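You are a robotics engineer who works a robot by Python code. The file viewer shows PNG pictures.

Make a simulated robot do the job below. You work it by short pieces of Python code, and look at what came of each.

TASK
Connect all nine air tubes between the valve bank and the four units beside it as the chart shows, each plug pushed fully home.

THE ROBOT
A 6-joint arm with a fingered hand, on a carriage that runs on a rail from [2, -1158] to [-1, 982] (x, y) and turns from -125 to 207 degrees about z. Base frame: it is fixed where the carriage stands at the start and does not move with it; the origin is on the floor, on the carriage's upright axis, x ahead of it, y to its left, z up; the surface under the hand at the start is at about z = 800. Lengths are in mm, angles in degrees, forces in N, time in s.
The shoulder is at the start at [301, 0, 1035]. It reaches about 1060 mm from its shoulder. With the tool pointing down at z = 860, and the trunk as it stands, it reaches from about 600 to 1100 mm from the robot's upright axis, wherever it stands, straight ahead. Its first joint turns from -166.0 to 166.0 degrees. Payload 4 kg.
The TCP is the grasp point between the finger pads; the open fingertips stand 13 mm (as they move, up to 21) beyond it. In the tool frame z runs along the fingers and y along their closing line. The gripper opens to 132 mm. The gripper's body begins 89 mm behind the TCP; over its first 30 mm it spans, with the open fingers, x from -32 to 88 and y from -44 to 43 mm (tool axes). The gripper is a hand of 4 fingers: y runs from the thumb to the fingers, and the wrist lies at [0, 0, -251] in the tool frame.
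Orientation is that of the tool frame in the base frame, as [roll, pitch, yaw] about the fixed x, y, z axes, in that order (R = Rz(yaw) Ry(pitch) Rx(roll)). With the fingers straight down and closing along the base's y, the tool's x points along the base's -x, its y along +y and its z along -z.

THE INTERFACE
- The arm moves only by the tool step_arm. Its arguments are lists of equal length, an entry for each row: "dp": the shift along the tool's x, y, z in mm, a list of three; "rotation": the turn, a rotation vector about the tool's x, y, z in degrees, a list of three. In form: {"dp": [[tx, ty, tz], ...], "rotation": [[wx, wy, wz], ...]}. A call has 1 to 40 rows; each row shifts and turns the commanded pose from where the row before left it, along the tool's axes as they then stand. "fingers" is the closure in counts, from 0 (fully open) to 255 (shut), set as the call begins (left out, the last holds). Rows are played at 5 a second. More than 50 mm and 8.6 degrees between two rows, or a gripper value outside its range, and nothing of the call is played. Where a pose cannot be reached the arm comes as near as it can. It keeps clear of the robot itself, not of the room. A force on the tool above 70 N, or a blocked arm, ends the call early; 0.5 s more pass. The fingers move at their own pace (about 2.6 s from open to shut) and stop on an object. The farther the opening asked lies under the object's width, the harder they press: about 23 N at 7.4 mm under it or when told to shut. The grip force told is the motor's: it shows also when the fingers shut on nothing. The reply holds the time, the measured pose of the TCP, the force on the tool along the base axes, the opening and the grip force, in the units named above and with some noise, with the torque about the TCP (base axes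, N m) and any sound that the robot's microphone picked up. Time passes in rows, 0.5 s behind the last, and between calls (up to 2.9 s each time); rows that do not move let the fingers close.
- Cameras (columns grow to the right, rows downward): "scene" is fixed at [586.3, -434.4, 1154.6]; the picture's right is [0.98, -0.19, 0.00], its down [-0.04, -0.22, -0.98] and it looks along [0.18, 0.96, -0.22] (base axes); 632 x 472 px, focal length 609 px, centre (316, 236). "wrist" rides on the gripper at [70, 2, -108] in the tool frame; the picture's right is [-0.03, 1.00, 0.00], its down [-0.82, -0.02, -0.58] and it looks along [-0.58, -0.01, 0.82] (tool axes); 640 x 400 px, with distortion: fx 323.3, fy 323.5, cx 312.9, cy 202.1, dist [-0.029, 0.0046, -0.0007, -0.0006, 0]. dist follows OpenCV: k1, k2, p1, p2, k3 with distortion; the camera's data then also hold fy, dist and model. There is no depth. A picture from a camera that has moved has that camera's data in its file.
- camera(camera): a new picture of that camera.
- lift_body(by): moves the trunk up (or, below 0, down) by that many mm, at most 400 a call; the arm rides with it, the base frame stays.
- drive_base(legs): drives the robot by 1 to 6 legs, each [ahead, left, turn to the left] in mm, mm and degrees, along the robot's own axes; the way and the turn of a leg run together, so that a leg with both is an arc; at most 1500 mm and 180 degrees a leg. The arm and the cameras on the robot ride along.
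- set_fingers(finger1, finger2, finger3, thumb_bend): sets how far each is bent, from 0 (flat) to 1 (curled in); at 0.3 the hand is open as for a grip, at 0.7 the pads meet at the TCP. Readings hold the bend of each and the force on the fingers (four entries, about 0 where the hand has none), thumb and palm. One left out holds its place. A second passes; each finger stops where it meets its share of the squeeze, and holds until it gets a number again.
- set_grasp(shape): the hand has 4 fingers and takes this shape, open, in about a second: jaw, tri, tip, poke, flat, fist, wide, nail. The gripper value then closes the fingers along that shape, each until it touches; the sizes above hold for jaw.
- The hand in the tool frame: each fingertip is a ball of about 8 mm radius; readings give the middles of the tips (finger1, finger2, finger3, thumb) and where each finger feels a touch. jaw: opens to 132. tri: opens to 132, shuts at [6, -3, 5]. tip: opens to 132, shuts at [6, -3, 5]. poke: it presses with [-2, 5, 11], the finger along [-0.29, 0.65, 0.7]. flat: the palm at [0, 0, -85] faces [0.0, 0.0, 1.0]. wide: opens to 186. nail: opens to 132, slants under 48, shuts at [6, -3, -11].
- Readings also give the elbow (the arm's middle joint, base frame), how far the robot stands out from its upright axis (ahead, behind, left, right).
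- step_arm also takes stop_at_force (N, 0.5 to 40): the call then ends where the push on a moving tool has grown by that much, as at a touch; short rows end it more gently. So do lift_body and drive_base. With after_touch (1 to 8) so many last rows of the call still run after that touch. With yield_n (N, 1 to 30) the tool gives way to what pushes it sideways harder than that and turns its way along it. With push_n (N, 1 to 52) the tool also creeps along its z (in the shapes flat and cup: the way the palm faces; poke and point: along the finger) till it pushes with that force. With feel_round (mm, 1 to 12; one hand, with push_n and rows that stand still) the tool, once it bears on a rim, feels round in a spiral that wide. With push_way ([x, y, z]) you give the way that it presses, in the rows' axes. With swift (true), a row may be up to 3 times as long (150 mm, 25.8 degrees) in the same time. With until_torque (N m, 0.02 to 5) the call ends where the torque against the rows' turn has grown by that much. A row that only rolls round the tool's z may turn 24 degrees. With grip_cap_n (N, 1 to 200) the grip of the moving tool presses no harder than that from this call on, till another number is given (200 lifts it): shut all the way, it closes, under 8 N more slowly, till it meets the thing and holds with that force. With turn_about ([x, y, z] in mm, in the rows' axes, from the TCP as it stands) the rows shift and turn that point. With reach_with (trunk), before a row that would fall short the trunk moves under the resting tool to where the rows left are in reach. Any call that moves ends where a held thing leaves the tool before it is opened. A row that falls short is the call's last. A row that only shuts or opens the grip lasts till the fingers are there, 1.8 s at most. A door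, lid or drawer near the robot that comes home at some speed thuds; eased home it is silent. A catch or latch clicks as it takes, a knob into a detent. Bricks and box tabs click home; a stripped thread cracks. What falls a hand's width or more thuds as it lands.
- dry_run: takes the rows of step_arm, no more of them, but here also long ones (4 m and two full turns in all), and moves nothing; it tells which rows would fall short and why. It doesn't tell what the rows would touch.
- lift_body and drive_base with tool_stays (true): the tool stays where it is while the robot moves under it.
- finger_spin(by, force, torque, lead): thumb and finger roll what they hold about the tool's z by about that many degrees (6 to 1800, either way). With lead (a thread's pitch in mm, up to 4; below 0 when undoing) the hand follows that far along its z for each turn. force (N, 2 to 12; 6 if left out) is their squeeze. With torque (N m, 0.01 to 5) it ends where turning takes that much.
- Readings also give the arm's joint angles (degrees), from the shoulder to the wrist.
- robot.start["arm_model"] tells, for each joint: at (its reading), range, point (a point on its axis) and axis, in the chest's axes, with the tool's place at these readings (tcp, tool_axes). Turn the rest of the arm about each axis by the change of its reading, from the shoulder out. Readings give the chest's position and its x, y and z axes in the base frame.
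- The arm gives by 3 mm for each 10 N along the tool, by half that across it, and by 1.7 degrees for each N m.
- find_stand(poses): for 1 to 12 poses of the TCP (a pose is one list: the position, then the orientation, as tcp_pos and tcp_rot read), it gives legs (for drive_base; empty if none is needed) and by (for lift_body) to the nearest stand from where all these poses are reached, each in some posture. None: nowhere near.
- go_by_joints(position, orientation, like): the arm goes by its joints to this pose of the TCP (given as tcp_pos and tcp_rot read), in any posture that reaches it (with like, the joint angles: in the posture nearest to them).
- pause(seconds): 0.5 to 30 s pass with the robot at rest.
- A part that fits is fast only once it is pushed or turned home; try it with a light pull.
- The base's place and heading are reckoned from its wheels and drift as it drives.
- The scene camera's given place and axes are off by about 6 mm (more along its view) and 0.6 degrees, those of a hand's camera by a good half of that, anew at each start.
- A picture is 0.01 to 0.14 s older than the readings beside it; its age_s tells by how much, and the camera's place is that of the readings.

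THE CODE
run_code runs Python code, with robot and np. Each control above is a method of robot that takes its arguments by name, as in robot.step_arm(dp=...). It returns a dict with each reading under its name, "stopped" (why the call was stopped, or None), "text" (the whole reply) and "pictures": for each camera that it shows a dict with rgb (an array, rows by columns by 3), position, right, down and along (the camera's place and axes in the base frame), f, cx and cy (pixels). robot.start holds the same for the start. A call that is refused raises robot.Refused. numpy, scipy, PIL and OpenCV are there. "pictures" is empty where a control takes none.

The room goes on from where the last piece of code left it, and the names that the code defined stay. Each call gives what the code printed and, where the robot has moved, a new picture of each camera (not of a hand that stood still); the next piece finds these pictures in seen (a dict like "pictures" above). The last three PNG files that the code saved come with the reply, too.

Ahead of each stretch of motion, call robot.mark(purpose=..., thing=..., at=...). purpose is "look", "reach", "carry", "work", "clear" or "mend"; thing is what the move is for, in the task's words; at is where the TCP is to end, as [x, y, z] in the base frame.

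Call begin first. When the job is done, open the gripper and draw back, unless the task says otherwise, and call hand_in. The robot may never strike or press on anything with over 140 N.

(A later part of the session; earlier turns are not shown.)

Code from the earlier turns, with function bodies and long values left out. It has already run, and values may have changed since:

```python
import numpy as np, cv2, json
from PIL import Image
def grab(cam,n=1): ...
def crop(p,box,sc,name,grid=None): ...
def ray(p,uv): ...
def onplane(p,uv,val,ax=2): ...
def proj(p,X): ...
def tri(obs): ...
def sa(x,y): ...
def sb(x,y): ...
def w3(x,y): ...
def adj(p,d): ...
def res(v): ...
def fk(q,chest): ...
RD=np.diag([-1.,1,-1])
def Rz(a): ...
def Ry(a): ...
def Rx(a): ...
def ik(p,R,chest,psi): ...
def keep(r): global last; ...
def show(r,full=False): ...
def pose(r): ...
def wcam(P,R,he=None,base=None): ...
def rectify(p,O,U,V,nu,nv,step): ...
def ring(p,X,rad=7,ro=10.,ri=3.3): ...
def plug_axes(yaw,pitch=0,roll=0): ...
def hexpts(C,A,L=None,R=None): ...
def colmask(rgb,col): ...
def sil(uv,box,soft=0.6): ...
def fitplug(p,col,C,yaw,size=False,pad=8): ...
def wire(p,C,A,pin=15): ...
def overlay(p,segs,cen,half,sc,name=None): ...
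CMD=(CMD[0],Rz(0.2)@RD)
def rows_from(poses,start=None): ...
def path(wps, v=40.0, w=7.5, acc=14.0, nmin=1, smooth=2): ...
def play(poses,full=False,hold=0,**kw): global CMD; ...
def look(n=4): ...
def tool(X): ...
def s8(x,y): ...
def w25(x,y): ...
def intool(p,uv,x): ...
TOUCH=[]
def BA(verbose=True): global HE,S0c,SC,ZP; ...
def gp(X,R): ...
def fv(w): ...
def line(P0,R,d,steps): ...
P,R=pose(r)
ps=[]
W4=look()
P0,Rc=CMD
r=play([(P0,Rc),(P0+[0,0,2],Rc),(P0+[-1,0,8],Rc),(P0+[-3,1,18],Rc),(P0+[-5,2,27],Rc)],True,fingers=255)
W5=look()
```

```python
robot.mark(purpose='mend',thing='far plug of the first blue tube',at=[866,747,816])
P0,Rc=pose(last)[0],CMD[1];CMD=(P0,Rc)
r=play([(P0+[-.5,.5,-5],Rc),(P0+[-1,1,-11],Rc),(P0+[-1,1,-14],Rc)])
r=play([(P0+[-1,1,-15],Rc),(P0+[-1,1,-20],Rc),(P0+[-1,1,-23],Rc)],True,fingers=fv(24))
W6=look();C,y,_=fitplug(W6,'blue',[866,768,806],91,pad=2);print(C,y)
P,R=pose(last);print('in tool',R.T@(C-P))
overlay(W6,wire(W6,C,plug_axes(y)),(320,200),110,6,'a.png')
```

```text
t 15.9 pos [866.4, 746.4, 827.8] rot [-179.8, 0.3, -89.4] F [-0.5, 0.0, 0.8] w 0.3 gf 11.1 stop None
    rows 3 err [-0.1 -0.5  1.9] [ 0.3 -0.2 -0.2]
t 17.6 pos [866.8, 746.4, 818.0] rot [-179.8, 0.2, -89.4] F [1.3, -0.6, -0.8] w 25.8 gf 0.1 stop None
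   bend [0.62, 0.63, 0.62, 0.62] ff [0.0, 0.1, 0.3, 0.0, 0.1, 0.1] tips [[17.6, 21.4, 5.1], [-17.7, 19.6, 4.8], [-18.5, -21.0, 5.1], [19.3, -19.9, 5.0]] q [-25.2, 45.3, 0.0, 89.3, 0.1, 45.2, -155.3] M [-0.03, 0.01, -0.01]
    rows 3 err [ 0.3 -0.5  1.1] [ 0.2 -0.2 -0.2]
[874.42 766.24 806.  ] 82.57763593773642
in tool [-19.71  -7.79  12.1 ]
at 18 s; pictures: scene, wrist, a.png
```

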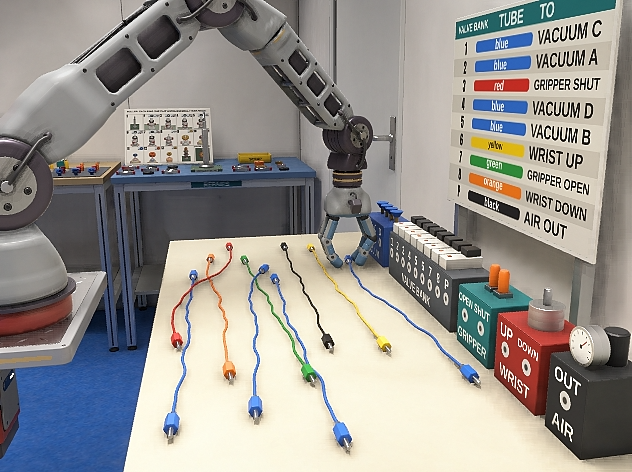

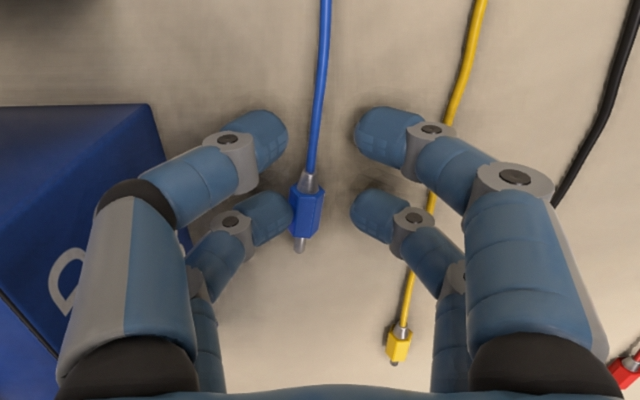

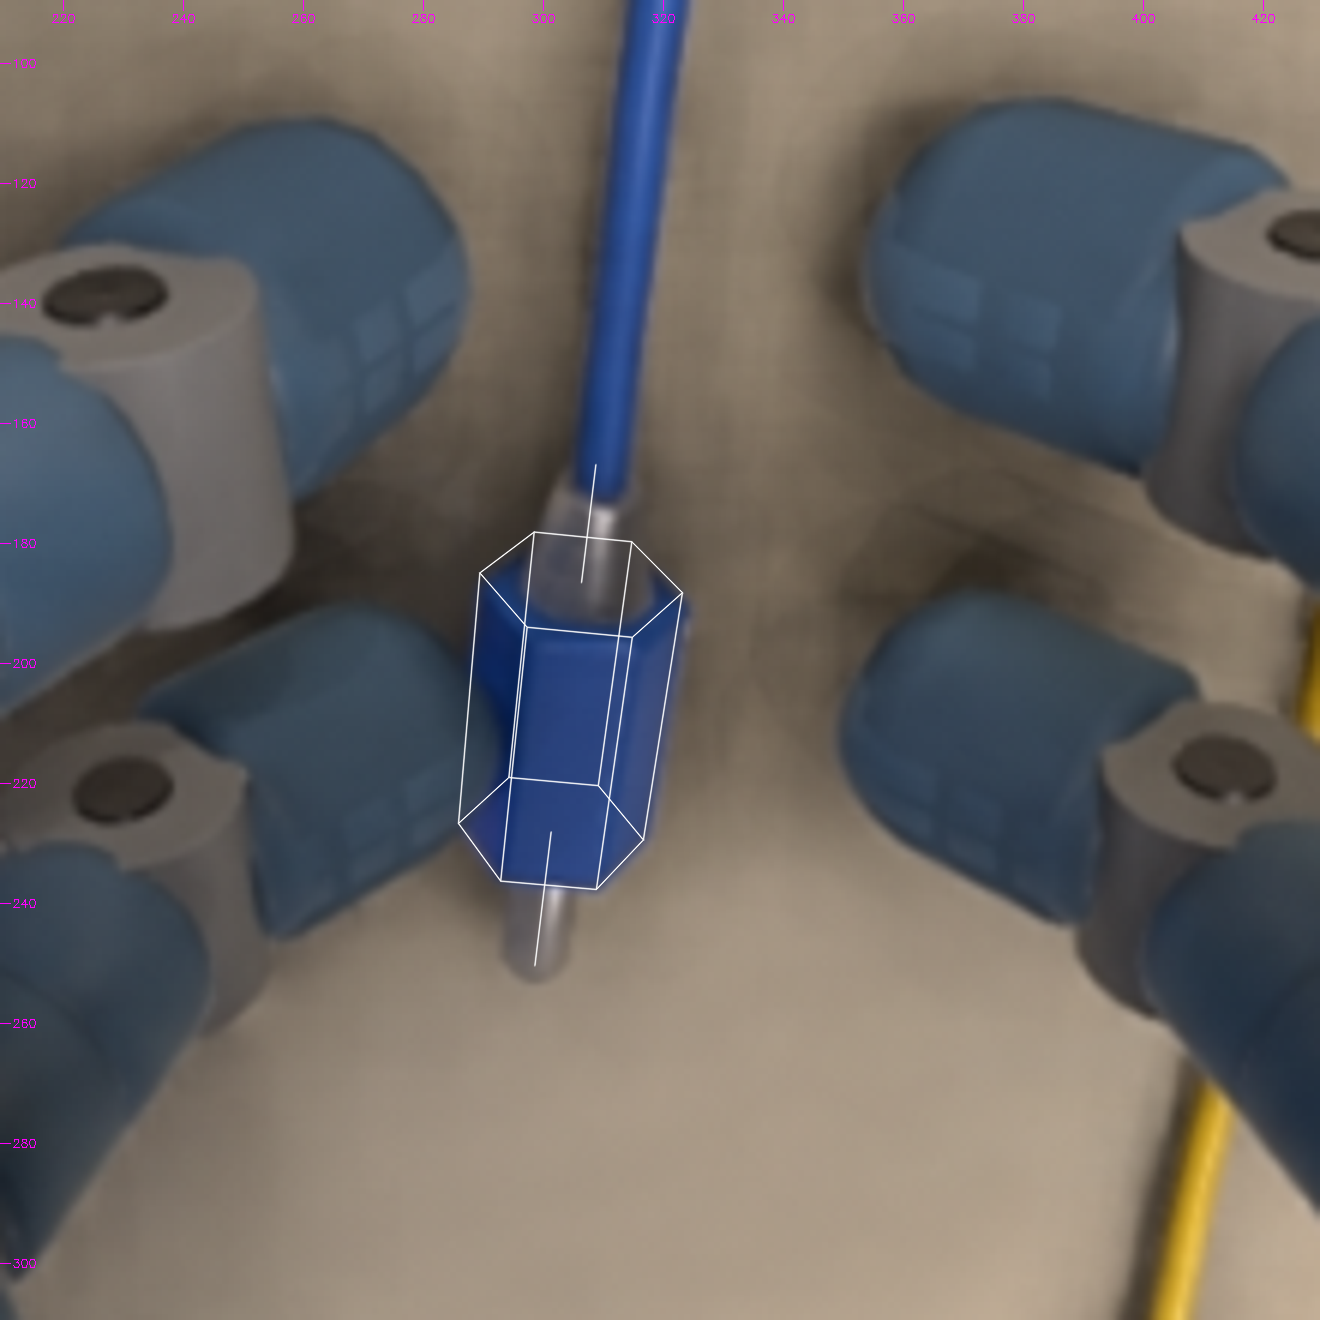

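```python
CMD=(pose(last)[0],CMD[1])
Rt=Rz(84.5)@RD
robot.mark(purpose='mend',thing='far plug of the first blue tube',at=[871,745,813])
r=play([gp([870.5,763.2,812.],Rz(87.5)@RD),gp([872,762.8,809.5],Rt),gp([872.3,762.8,807.9],Rt)],True)
r=play([CMD],True,fingers=fv(7.5),hold=1)
W7=look();a=overlay(W7,[],(320,200),75,6)
P0,Rc=CMD
r=play([(P0+[0,0,3],Rc),(P0+[-1,0,9],Rc),(P0+[-3,0,17],Rc),(P0+[-5,0,22],Rc)],True)
W8=look();b=overlay(W8,[],(320,200),75,6)
Image.fromarray(np.hstack([a,b])).save('a.png')
```

```text
t 18.4 pos [870.4, 744.6, 813.8] rot [-179.8, 0.1, -95.6] F [-0.6, 0.2, 3.6] w 25.9 gf 0.1 stop None
    ['touch: [[18.9, 19.3, 13.6], [-16.9, 19.6, 13.8], [-16.0, -18.5, 13.4], -]']
   bend [0.63, 0.63, 0.63, 0.62] ff [2.7, 0.6, 0.4, 0.0, 0.0, 0.0] tips [[17.3, 19.7, 4.8], [-17.7, 19.6, 4.8], [-18.0, -20.6, 5.0], [19.3, -19.9, 5.0]] q [-24.8, 46.0, 0.0, 88.6, 0.1, 45.2, -149.5] M [-0.03, 0.06, -0.01]
    rows 3 err [-0.37 -0.26  0.9 ] [ 0.08 -0.21 -0.1 ]
t 20.2 pos [870.8, 744.6, 813.7] rot [-179.8, 0.2, -95.6] F [0.3, -0.5, 3.3] w 9.3 gf 4.8 stop None
    ['mean force: [-0.31, -0.01, 2.98]', 'touch: [-, [-18.0, 7.7, 6.6], [-18.3, -9.4, 7.0], -]']
   bend [0.71, 0.67, 0.67, 0.68] ff [0.0, 5.7, 5.8, 0.0, 0.1, 0.0] tips [[18.4, 6.8, 2.8], [-17.9, 13.0, 4.6], [-18.1, -12.5, 4.9], [19.2, -7.8, 3.5]] q [-24.8, 45.9, 0.0, 88.7, 0.3, 45.0, -149.7] M [0.11, -0.02, 0.02]
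    rows 2 err [ 0.03 -0.26  0.8 ] [ 0.18 -0.22 -0.1 ]
t 21.4 pos [868.5, 744.9, 825.3] rot [-179.8, 0.1, -95.6] F [0.0, 0.8, 0.8] w 8.1 gf 0.1 stop stopped in row 4: the held thing left the tool; the commanded pose is now the measured one
    ['stopped in row 4: the held thing left the tool; the commanded pose is now the measured one']
   bend [0.68, 0.68, 0.67, 0.68] ff [0.0, 0.1, 0.0, 0.0, 0.1, 0.0] tips [[18.7, 12.0, 5.0], [-18.3, 11.9, 5.3], [-18.1, -12.0, 5.2], [19.0, -13.4, 5.8]] q [-24.9, 44.8, 0.0, 88.8, 0.1, 46.1, -149.5] M [-0.01, 0.02, 0.02]
    rows 4 err [ 2.73  0.04 -9.6 ] [ 0.08 -0.21 -0.1 ]
at 21 s; pictures: scene, wrist, a.png
```

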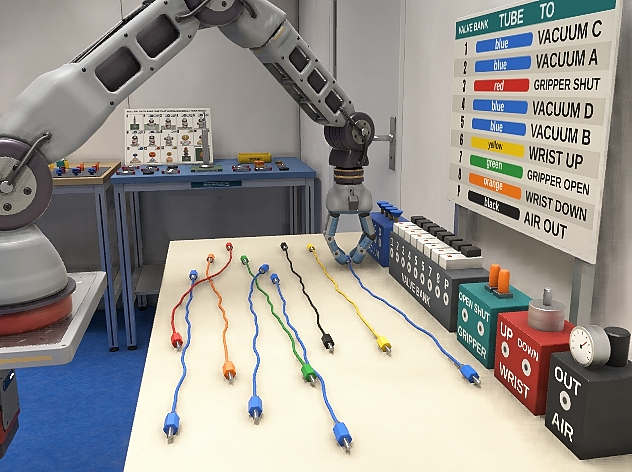

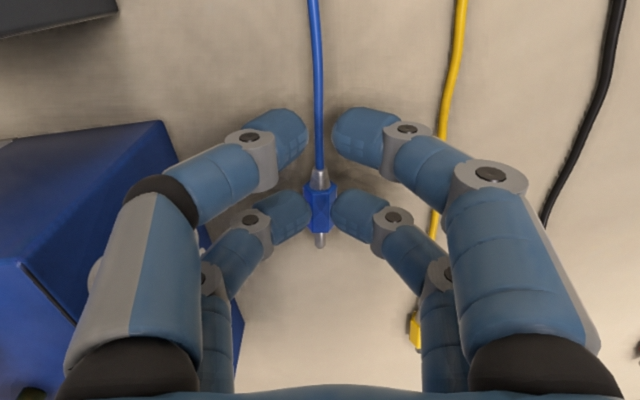

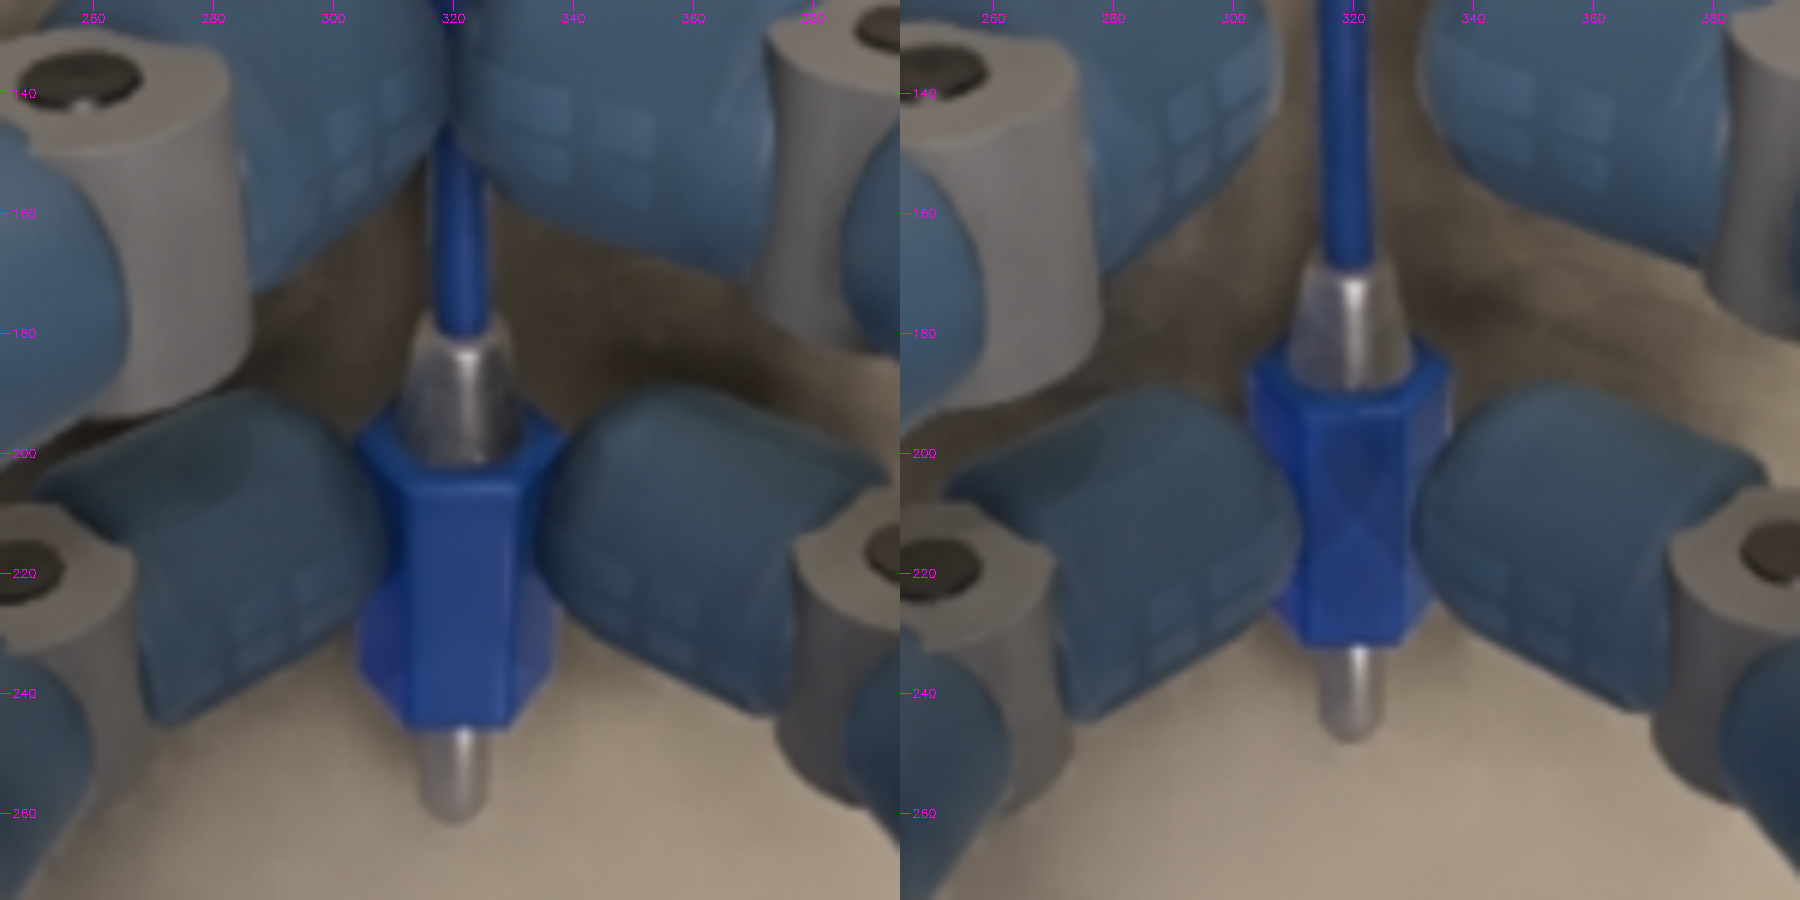

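```python
robot.mark(purpose='mend',thing='far plug of the first blue tube',at=[842,745,860])
r=play(path([(np.array([862,745,845.]),CMD[1]),(np.array([842,745,860.]),CMD[1])],v=25))
r=keep(robot.set_grasp(shape='nail'));print(r['text'])
r=play([CMD],True,fingers=fv(25))
print(r['text'])
W9=look();crop(W9,(0,0,640,400),2.5,'a.png',20)
crop(grab('scene',3),(290,170,400,280),10,'b.png',20)
```

```text
t 22.5 pos [842.3, 744.3, 860.8] rot [-179.8, 0.1, -95.6] F [0.5, 0.3, 0.2] w 8.1 gf 0.0 stop None
    rows 3 err [ 0.3 -0.7  0.8] [ 0.08 -0.21 -0.1 ]
time: 23.4
tcp_pos: [842.5, 744.3, 860.7]
tcp_rot: [-179.8, 0.1, -95.6]
force: [-0.4, -0.4, 0.0]
moment: [0.03, -0.01, -0.01]
gripper_width: 121.4
gripper_force: 0.0
shape: nail
bend: [0.31, 0.31, 0.31, 0.33]
finger forces: [0.0, 0.0, 0.0, 0.0, 0.0, 0.0]
fingertips: [[18.5, 73.2, 5.9], [-17.9, 73.3, 6.4], [-18.3, -72.5, 6.1], [19.4, -72.3, 5.3]]
joint angles: [-25.9, 39.4, 0.0, 93.5, 0.1, 46.9, -148.4]
elbow: [568.3, 610.0, 1336.5]
trunk travel left (down, up): [-350.0, 278.0]
robot x, y, heading: [-1.6, 477.5, 0.1]
stands out: [928.0, 300.0, 735.0, 1865.0]
chest position: [299.7, 478.8, 1035.4]
chest axes: [[1.0, 0.0038, 0.0], [-0.0038, 1.0, 0.0], [0.0, 0.0, 1.0]]
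t 26.2 pos [842.5, 744.3, 860.7] rot [-179.8, 0.1, -95.6] F [0.2, 0.0, 0.6] w 24.1 gf 0.0 stop None
    ['mean force: [-0.12, 0.09, -0.02]']
   bend [0.68, 0.68, 0.68, 0.51] ff [0.0, 0.1, 0.1, 0.1, 0.1, 0.0] tips [[18.2, 19.5, -10.5], [-17.9, 20.0, -10.8], [-18.4, -19.7, -10.7], [18.5, -21.0, -10.3]] q [-25.9, 39.4, 0.0, 93.5, 0.1, 46.9, -148.4] M [0.02, -0.01, 0.0]
    rows 1 err [ 0.5 -0.7  0.7] [ 0.08 -0.21 -0.1 ]
time: 26.2
tcp_pos: [842.5, 744.3, 860.7]
tcp_rot: [-179.8, 0.1, -95.6]
force: [0.2, 0.0, 0.6]
mean force: [-0.12, 0.09, -0.02]
moment: [0.02, -0.01, 0.0]
gripper_width: 24.1
gripper_force: 0.0
shape: nail
bend: [0.68, 0.68, 0.68, 0.51]
finger forces: [0.0, 0.1, 0.1, 0.1, 0.1, 0.0]
fingertips: [[18.2, 19.5, -10.5], [-17.9, 20.0, -10.8], [-18.4, -19.7, -10.7], [18.5, -21.0, -10.3]]
joint angles: [-25.9, 39.4, 0.0, 93.5, 0.1, 46.9, -148.4]
elbow: [568.3, 610.0, 1336.5]
joints allow a turn about the tool's z of: [320.0, -20.0]
trunk travel left (down, up): [-350.0, 278.0]
robot x, y, heading: [-1.6, 477.5, 0.1]
stands out: [917.0, 300.0, 735.0, 1865.0]
chest position: [299.7, 478.8, 1035.4]
chest axes: [[1.0, 0.0038, 0.0], [-0.0038, 1.0, 0.0], [0.0, 0.0, 1.0]]
at 26 s; pictures: scene, wrist, a.png, b.png
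```

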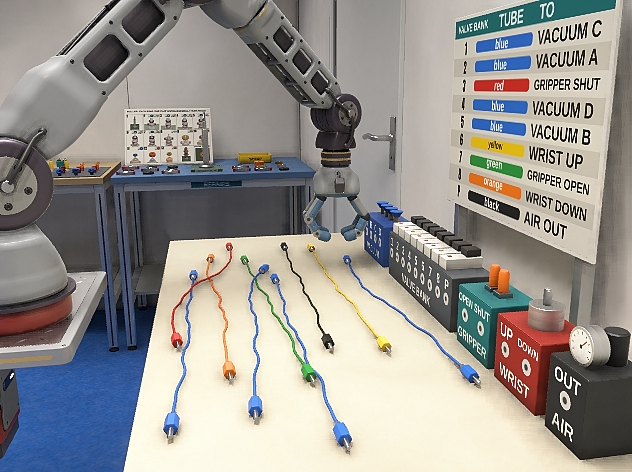

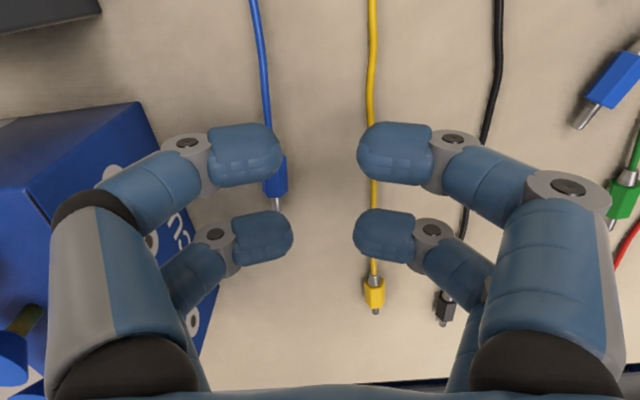

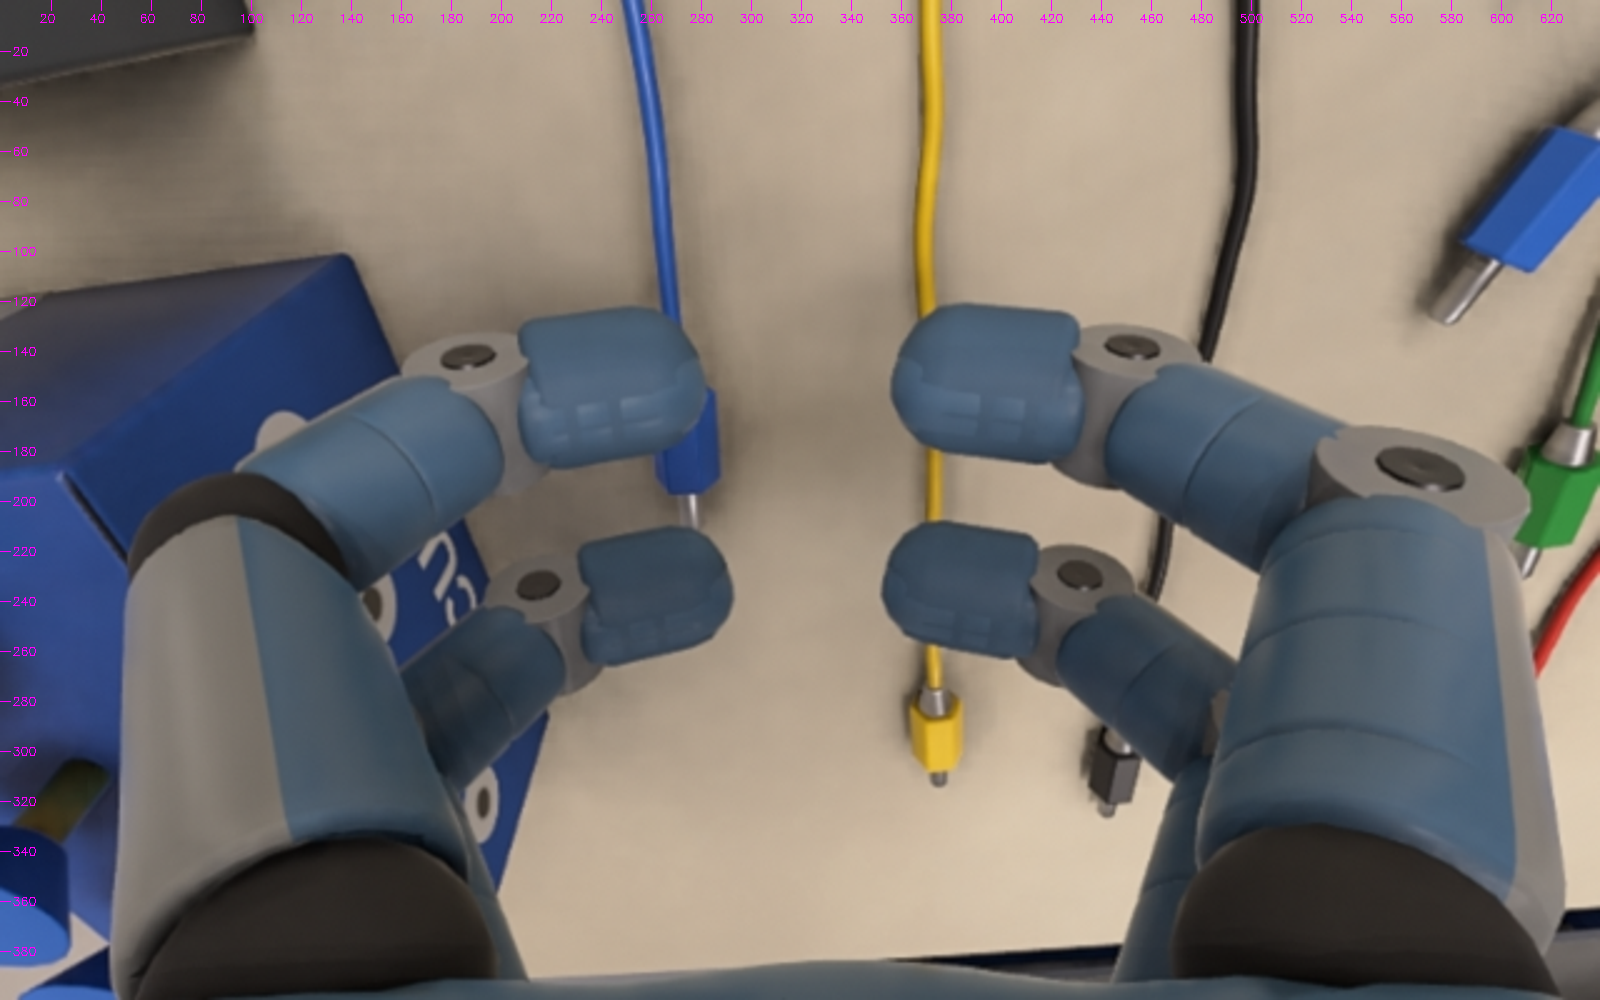

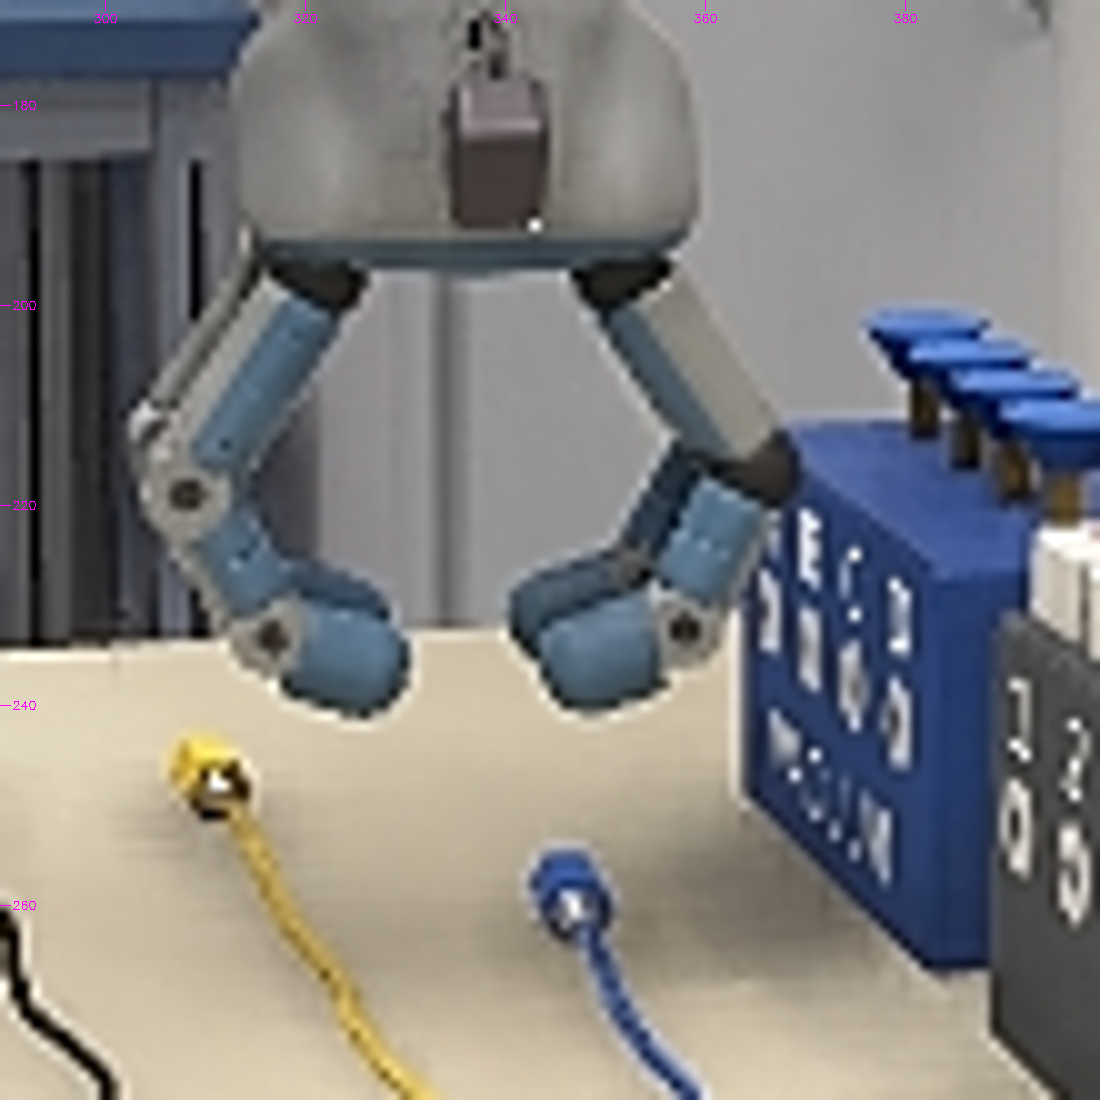

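```python
C,y,_=fitplug(W8,'blue',[870,766,806.5],85,pad=2);print(C,y)
C9,y9,_=fitplug(W9,'blue',[870,766,806.5],85,pad=2);print(C9,y9)
GP=np.array([-18.1,0.15,-10.7])
CMD=(pose(last)[0],CMD[1])
Rt=Ry(-8)@Rz(87)@RD
G=np.array([C[0]-5,C[1]-3.5,0]);zc=808.5+20*np.sin(np.radians(8))
print(G)
robot.mark(purpose='mend',thing='far plug of the first blue tube',at=gp([G[0],G[1],zc],Rt)[0].round().tolist())
r=play(path([gp([G[0]-4,G[1],zc+32],Rt),gp([G[0],G[1],zc+10],Rt)],v=25),True);print(r['stands out'])
W10=look();overlay(W10,[],(320,200),110,6,'a.png')
crop(grab('scene',3),(300,190,400,290),10,'b.png',20)
```

```text
[871.21 767.48 806.5 ] 84.56049813123359
[871.67 766.98 806.5 ] 83.63760634571652
[866.21 763.98   0.  ]
t 27.4 pos [865.6, 745.8, 809.9] rot [-171.9, 0.6, -92.7] F [0.5, 0.2, -0.2] w 24.8 gf 0.1 stop None
   bend [0.68, 0.68, 0.68, 0.52] ff [0.0, 0.0, 0.0, 0.0, 0.1, 0.0] tips [[18.2, 19.5, -10.5], [-17.7, 21.1, -10.6], [-18.4, -19.7, -10.7], [18.5, -21.0, -10.3]] q [-26.5, 43.0, 0.0, 96.3, -6.2, 33.6, -145.4] M [0.01, -0.01, 0.01]
    rows 4 err [-1.31 -0.1  -0.68] [ 0.18 -0.12  0.27]
[933.0, 300.0, 735.0, 1865.0]
at 27 s; pictures: scene, wrist, a.png, b.png
```

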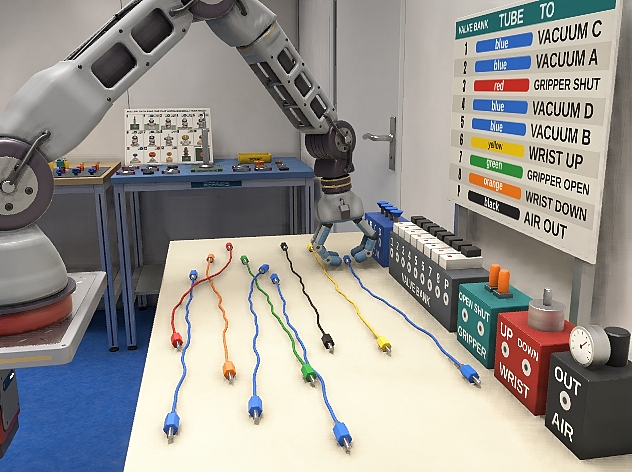

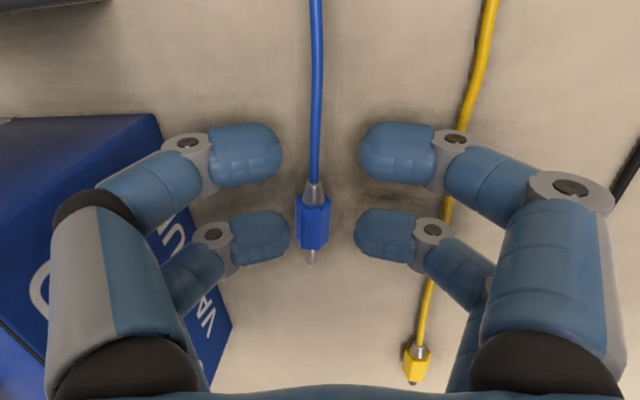

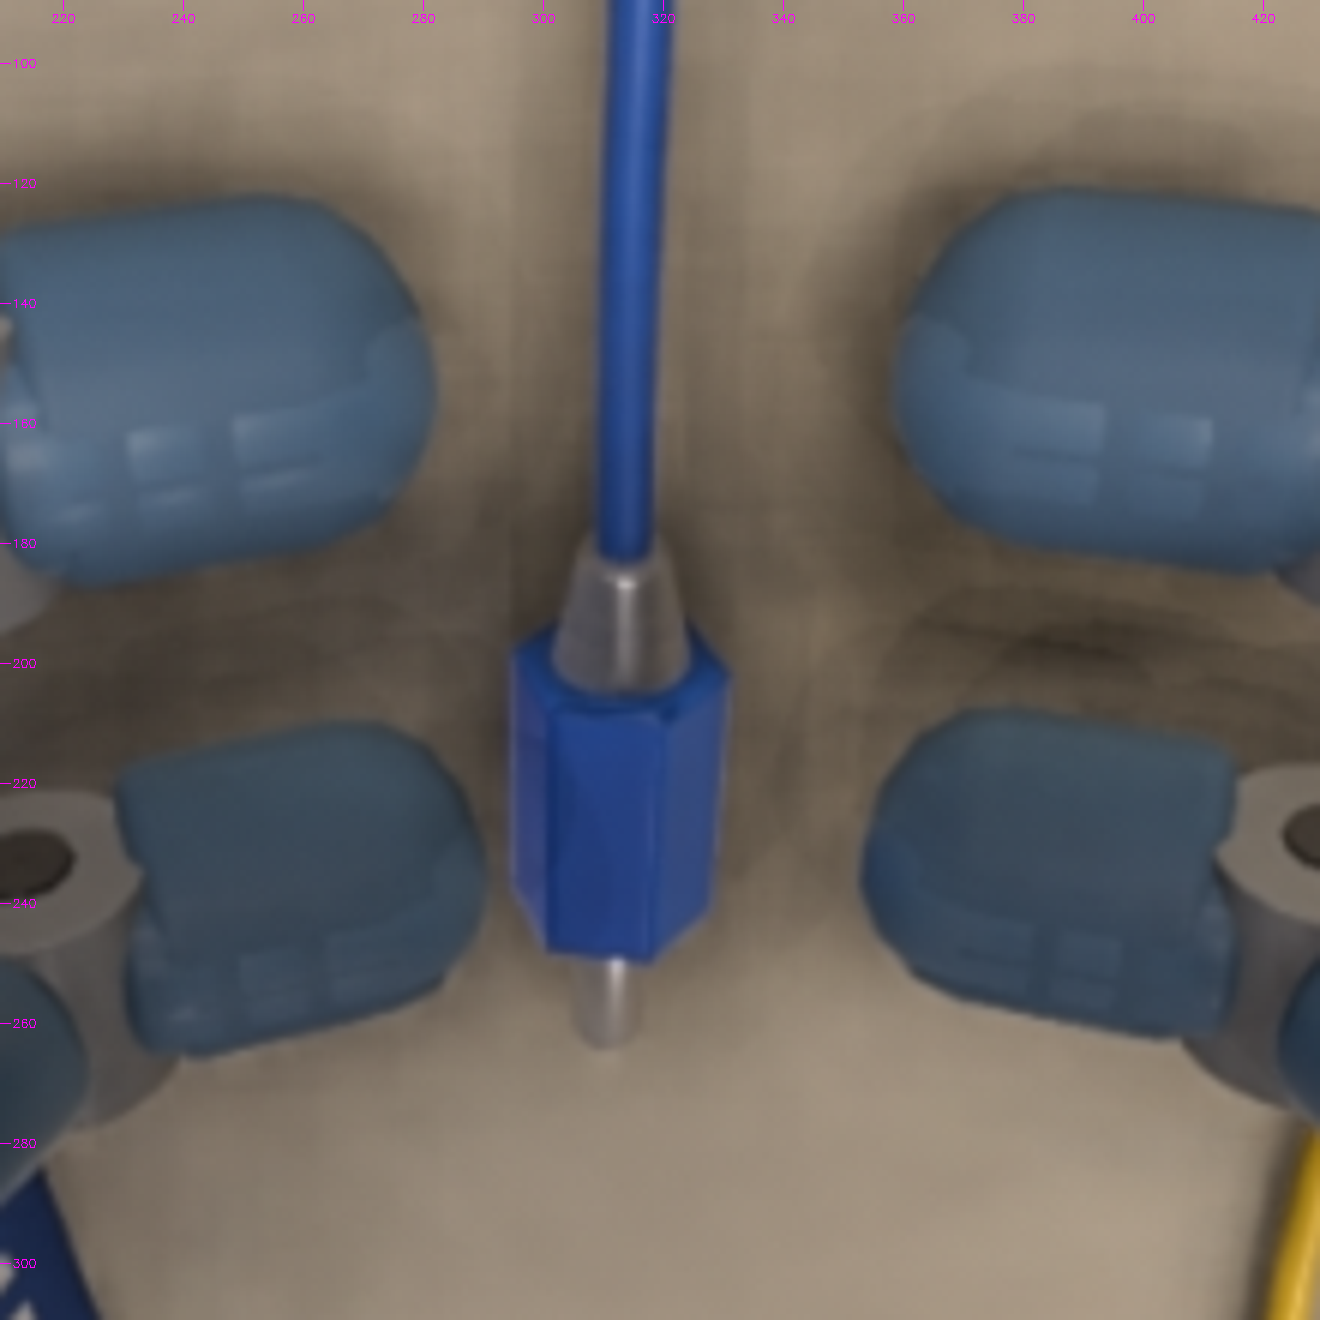

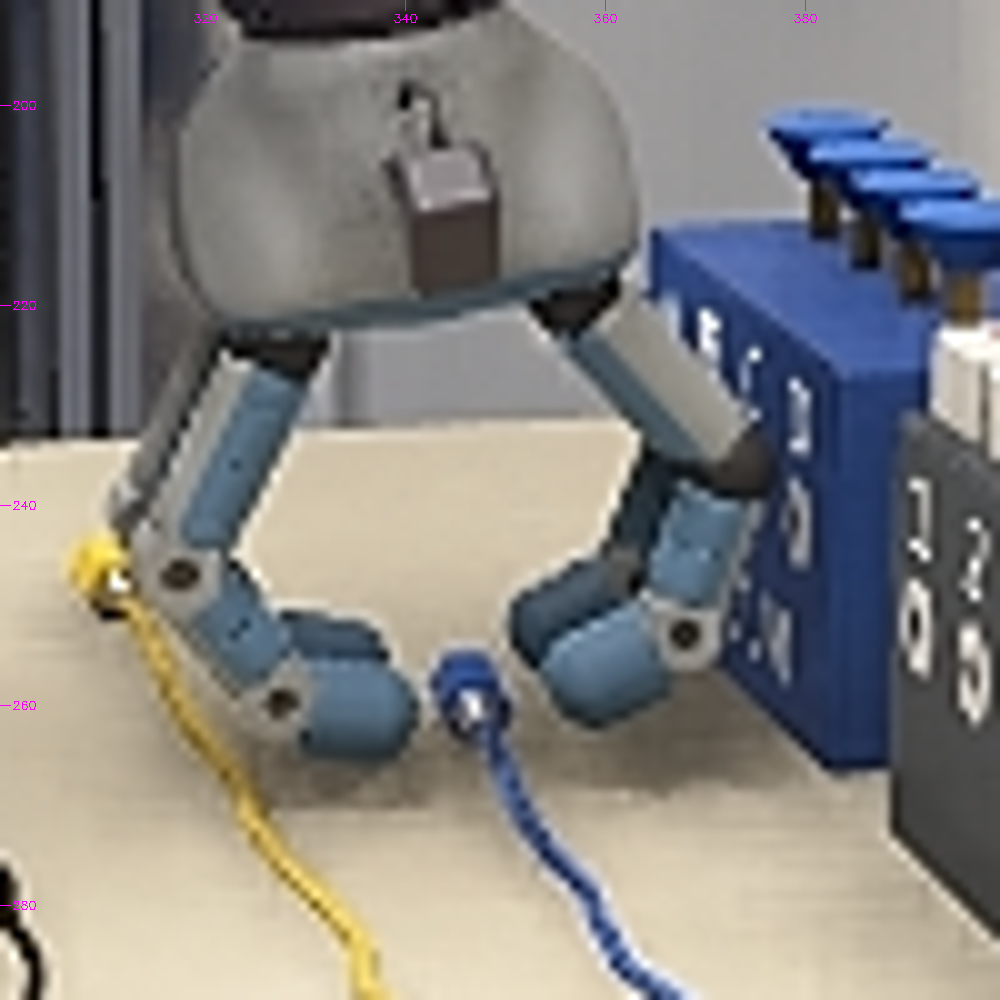

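```python
CMD=(pose(last)[0],CMD[1])
ps=[gp([865.3,763.8,816],Ry(-8)@Rz(86.5)@RD),gp([865.3,763.8,812.6],Ry(-7.5)@Rz(86)@RD),gp([863,763.8,811],Ry(-4)@Rz(86)@RD),gp([860,763.8,809.6],Ry(-0.5)@Rz(86)@RD),gp([859,763.8,809.3],Ry(0)@Rz(86)@RD)]
r=play(ps,True);print(r['stands out'])
r=play([CMD]*3,True,push_n=3)
W11=look();a=overlay(W11,[],(320,220),75,6)
r=play([CMD]*3,True,push_n=3,grip_cap_n=5,fingers=255)
W12=look();b=overlay(W12,[],(320,220),75,6)
Image.fromarray(np.hstack([a,b])).save('a.png')
```

```text
t 28.7 pos [858.7, 747.1, 798.6] rot [-179.7, 0.2, -94.2] F [0.7, -0.5, 0.2] w 24.4 gf 0.1 stop None
   bend [0.68, 0.68, 0.68, 0.52] ff [0.0, 0.0, 0.0, 0.0, 0.1, 0.0] tips [[18.2, 19.5, -10.5], [-17.7, 21.1, -10.6], [-19.2, -21.2, -11.1], [18.5, -21.0, -10.3]] q [-25.4, 46.2, 0.0, 91.2, 0.2, 42.2, -150.4] M [-0.01, 0.03, 0.02]
    rows 5 err [0.81 1.37 0.  ] [ 0.18 -0.31 -0.2 ]
[933.0, 300.0, 735.0, 1865.0]
t 29.8 pos [859.7, 746.2, 797.1] rot [-179.5, 0.3, -94.2] F [-0.2, -0.4, 4.4] w 24.7 gf 0.0 stop None
    ['mean force: [0.0, -0.11, 1.93]', 'touch: [[20.0, 17.4, -2.5], [-16.8, 17.1, -2.9], [-16.5, -15.4, -3.2], [17.1, -19.1, -3.2]]']
   bend [0.68, 0.68, 0.68, 0.52] ff [1.0, 1.4, 0.6, 0.0, 0.9, 0.0] tips [[17.2, 21.7, -11.5], [-17.7, 21.1, -10.6], [-19.2, -21.2, -11.1], [19.5, -20.3, -10.5]] q [-25.5, 46.3, 0.0, 91.2, 0.2, 42.0, -150.4] M [-0.02, 0.0, 0.0]
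    rows 3 err [ 1.81  0.47 -1.5 ] [ 0.26 -0.52 -0.2 ]
t 31.0 pos [860.0, 746.3, 797.1] rot [-179.6, 0.5, -94.1] F [0.4, -0.3, 4.6] w 9.0 gf 0.1 stop None
    ['mean force: [0.14, 0.04, 3.56]', 'touch: [[18.2, 9.4, -2.9], [-17.6, 12.1, -6.0], [-17.9, -12.3, -6.0], [17.0, -9.4, -2.4]]']
   bend [0.74, 0.71, 0.71, 0.6] ff [1.7, 0.4, 0.4, 0.0, 2.2, 0.0] tips [[18.0, 9.8, -11.6], [-18.1, 15.8, -11.2], [-17.9, -14.5, -11.7], [19.3, -9.7, -11.0]] q [-25.4, 46.4, 0.0, 91.2, 0.2, 42.0, -150.4] M [-0.09, -0.02, -0.02]
    rows 3 err [0.3 0.1 0. ] [ 0.47 -0.43 -0.1 ]
at 31 s; pictures: scene, wrist, a.png
```

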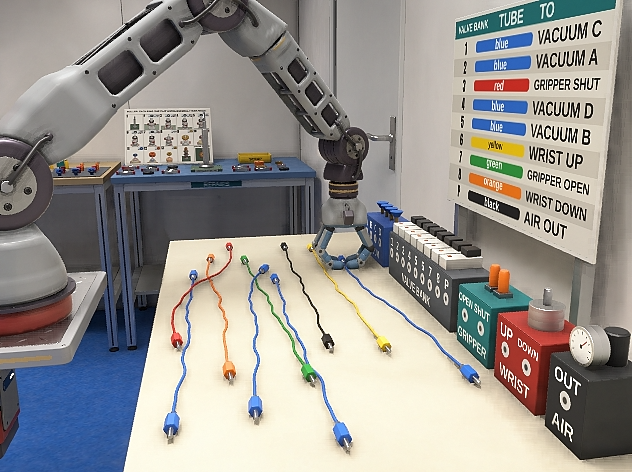

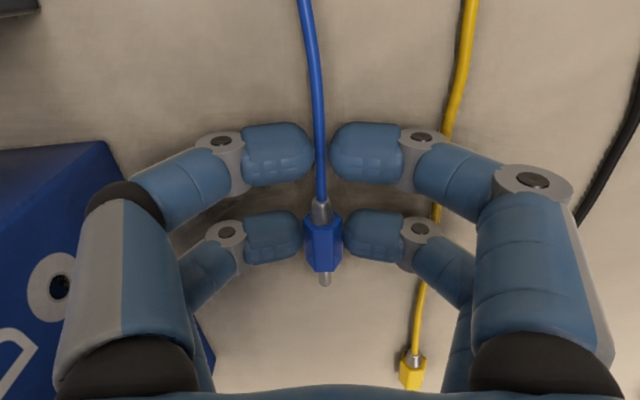

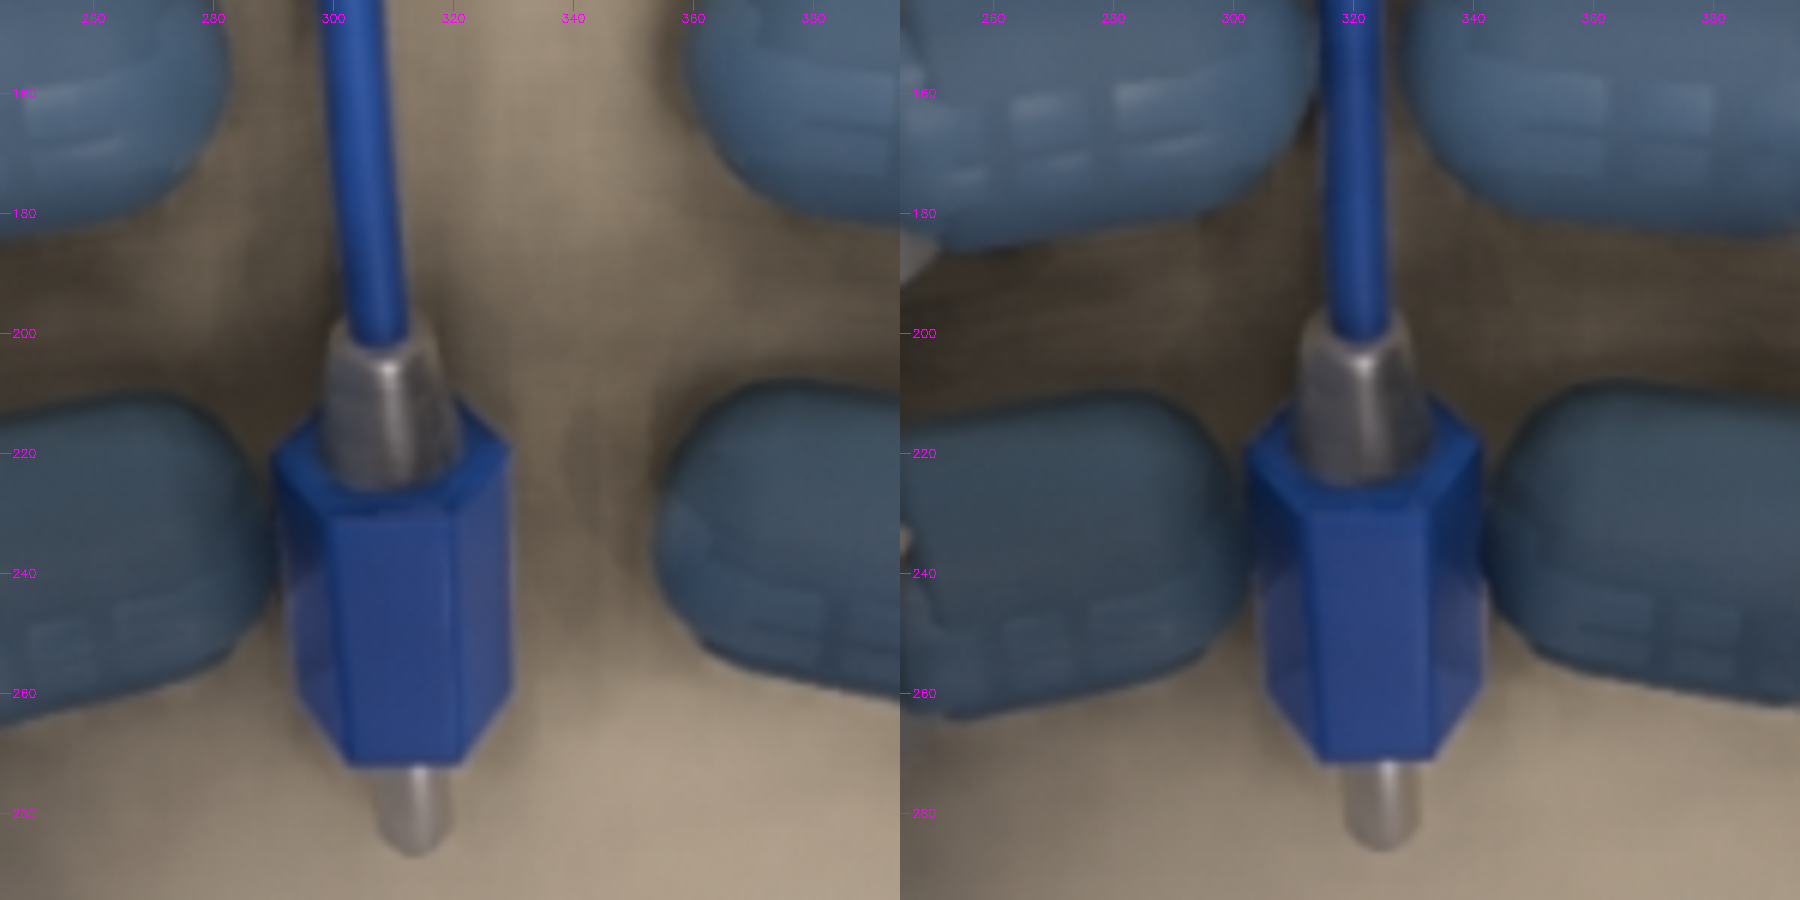

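```python
r=play([CMD]*3,True,push_n=3)
W13=look();b=overlay(W13,[],(320,220),75,6)
Image.fromarray(np.hstack([overlay(W12,[],(320,220),75,6),b])).save('a.png')
```

```text
t 31.8 pos [859.7, 746.3, 796.8] rot [-179.7, 0.4, -94.1] F [-0.2, 0.2, 0.3] w 6.5 gf 5.0 stop None
    ['mean force: [-0.41, 0.11, 2.89]', 'touch: [[17.8, 6.6, -2.5], [-18.9, 7.9, -9.5], [-18.2, -8.3, -9.7], -]']
   bend [0.75, 0.72, 0.72, 0.6] ff [0.4, 3.0, 3.3, 0.1, 0.0, 0.0] tips [[17.8, 7.0, -11.1], [-17.6, 13.9, -12.6], [-18.0, -14.1, -12.3], [19.1, -9.0, -11.5]] q [-25.5, 46.4, 0.0, 91.1, 0.1, 42.1, -150.3] M [0.03, 0.0, 0.02]
    rows 3 err [-0.3  0.  -0.3] [ 0.38 -0.33 -0.1 ]
at 32 s; pictures: scene, wrist, a.png
```

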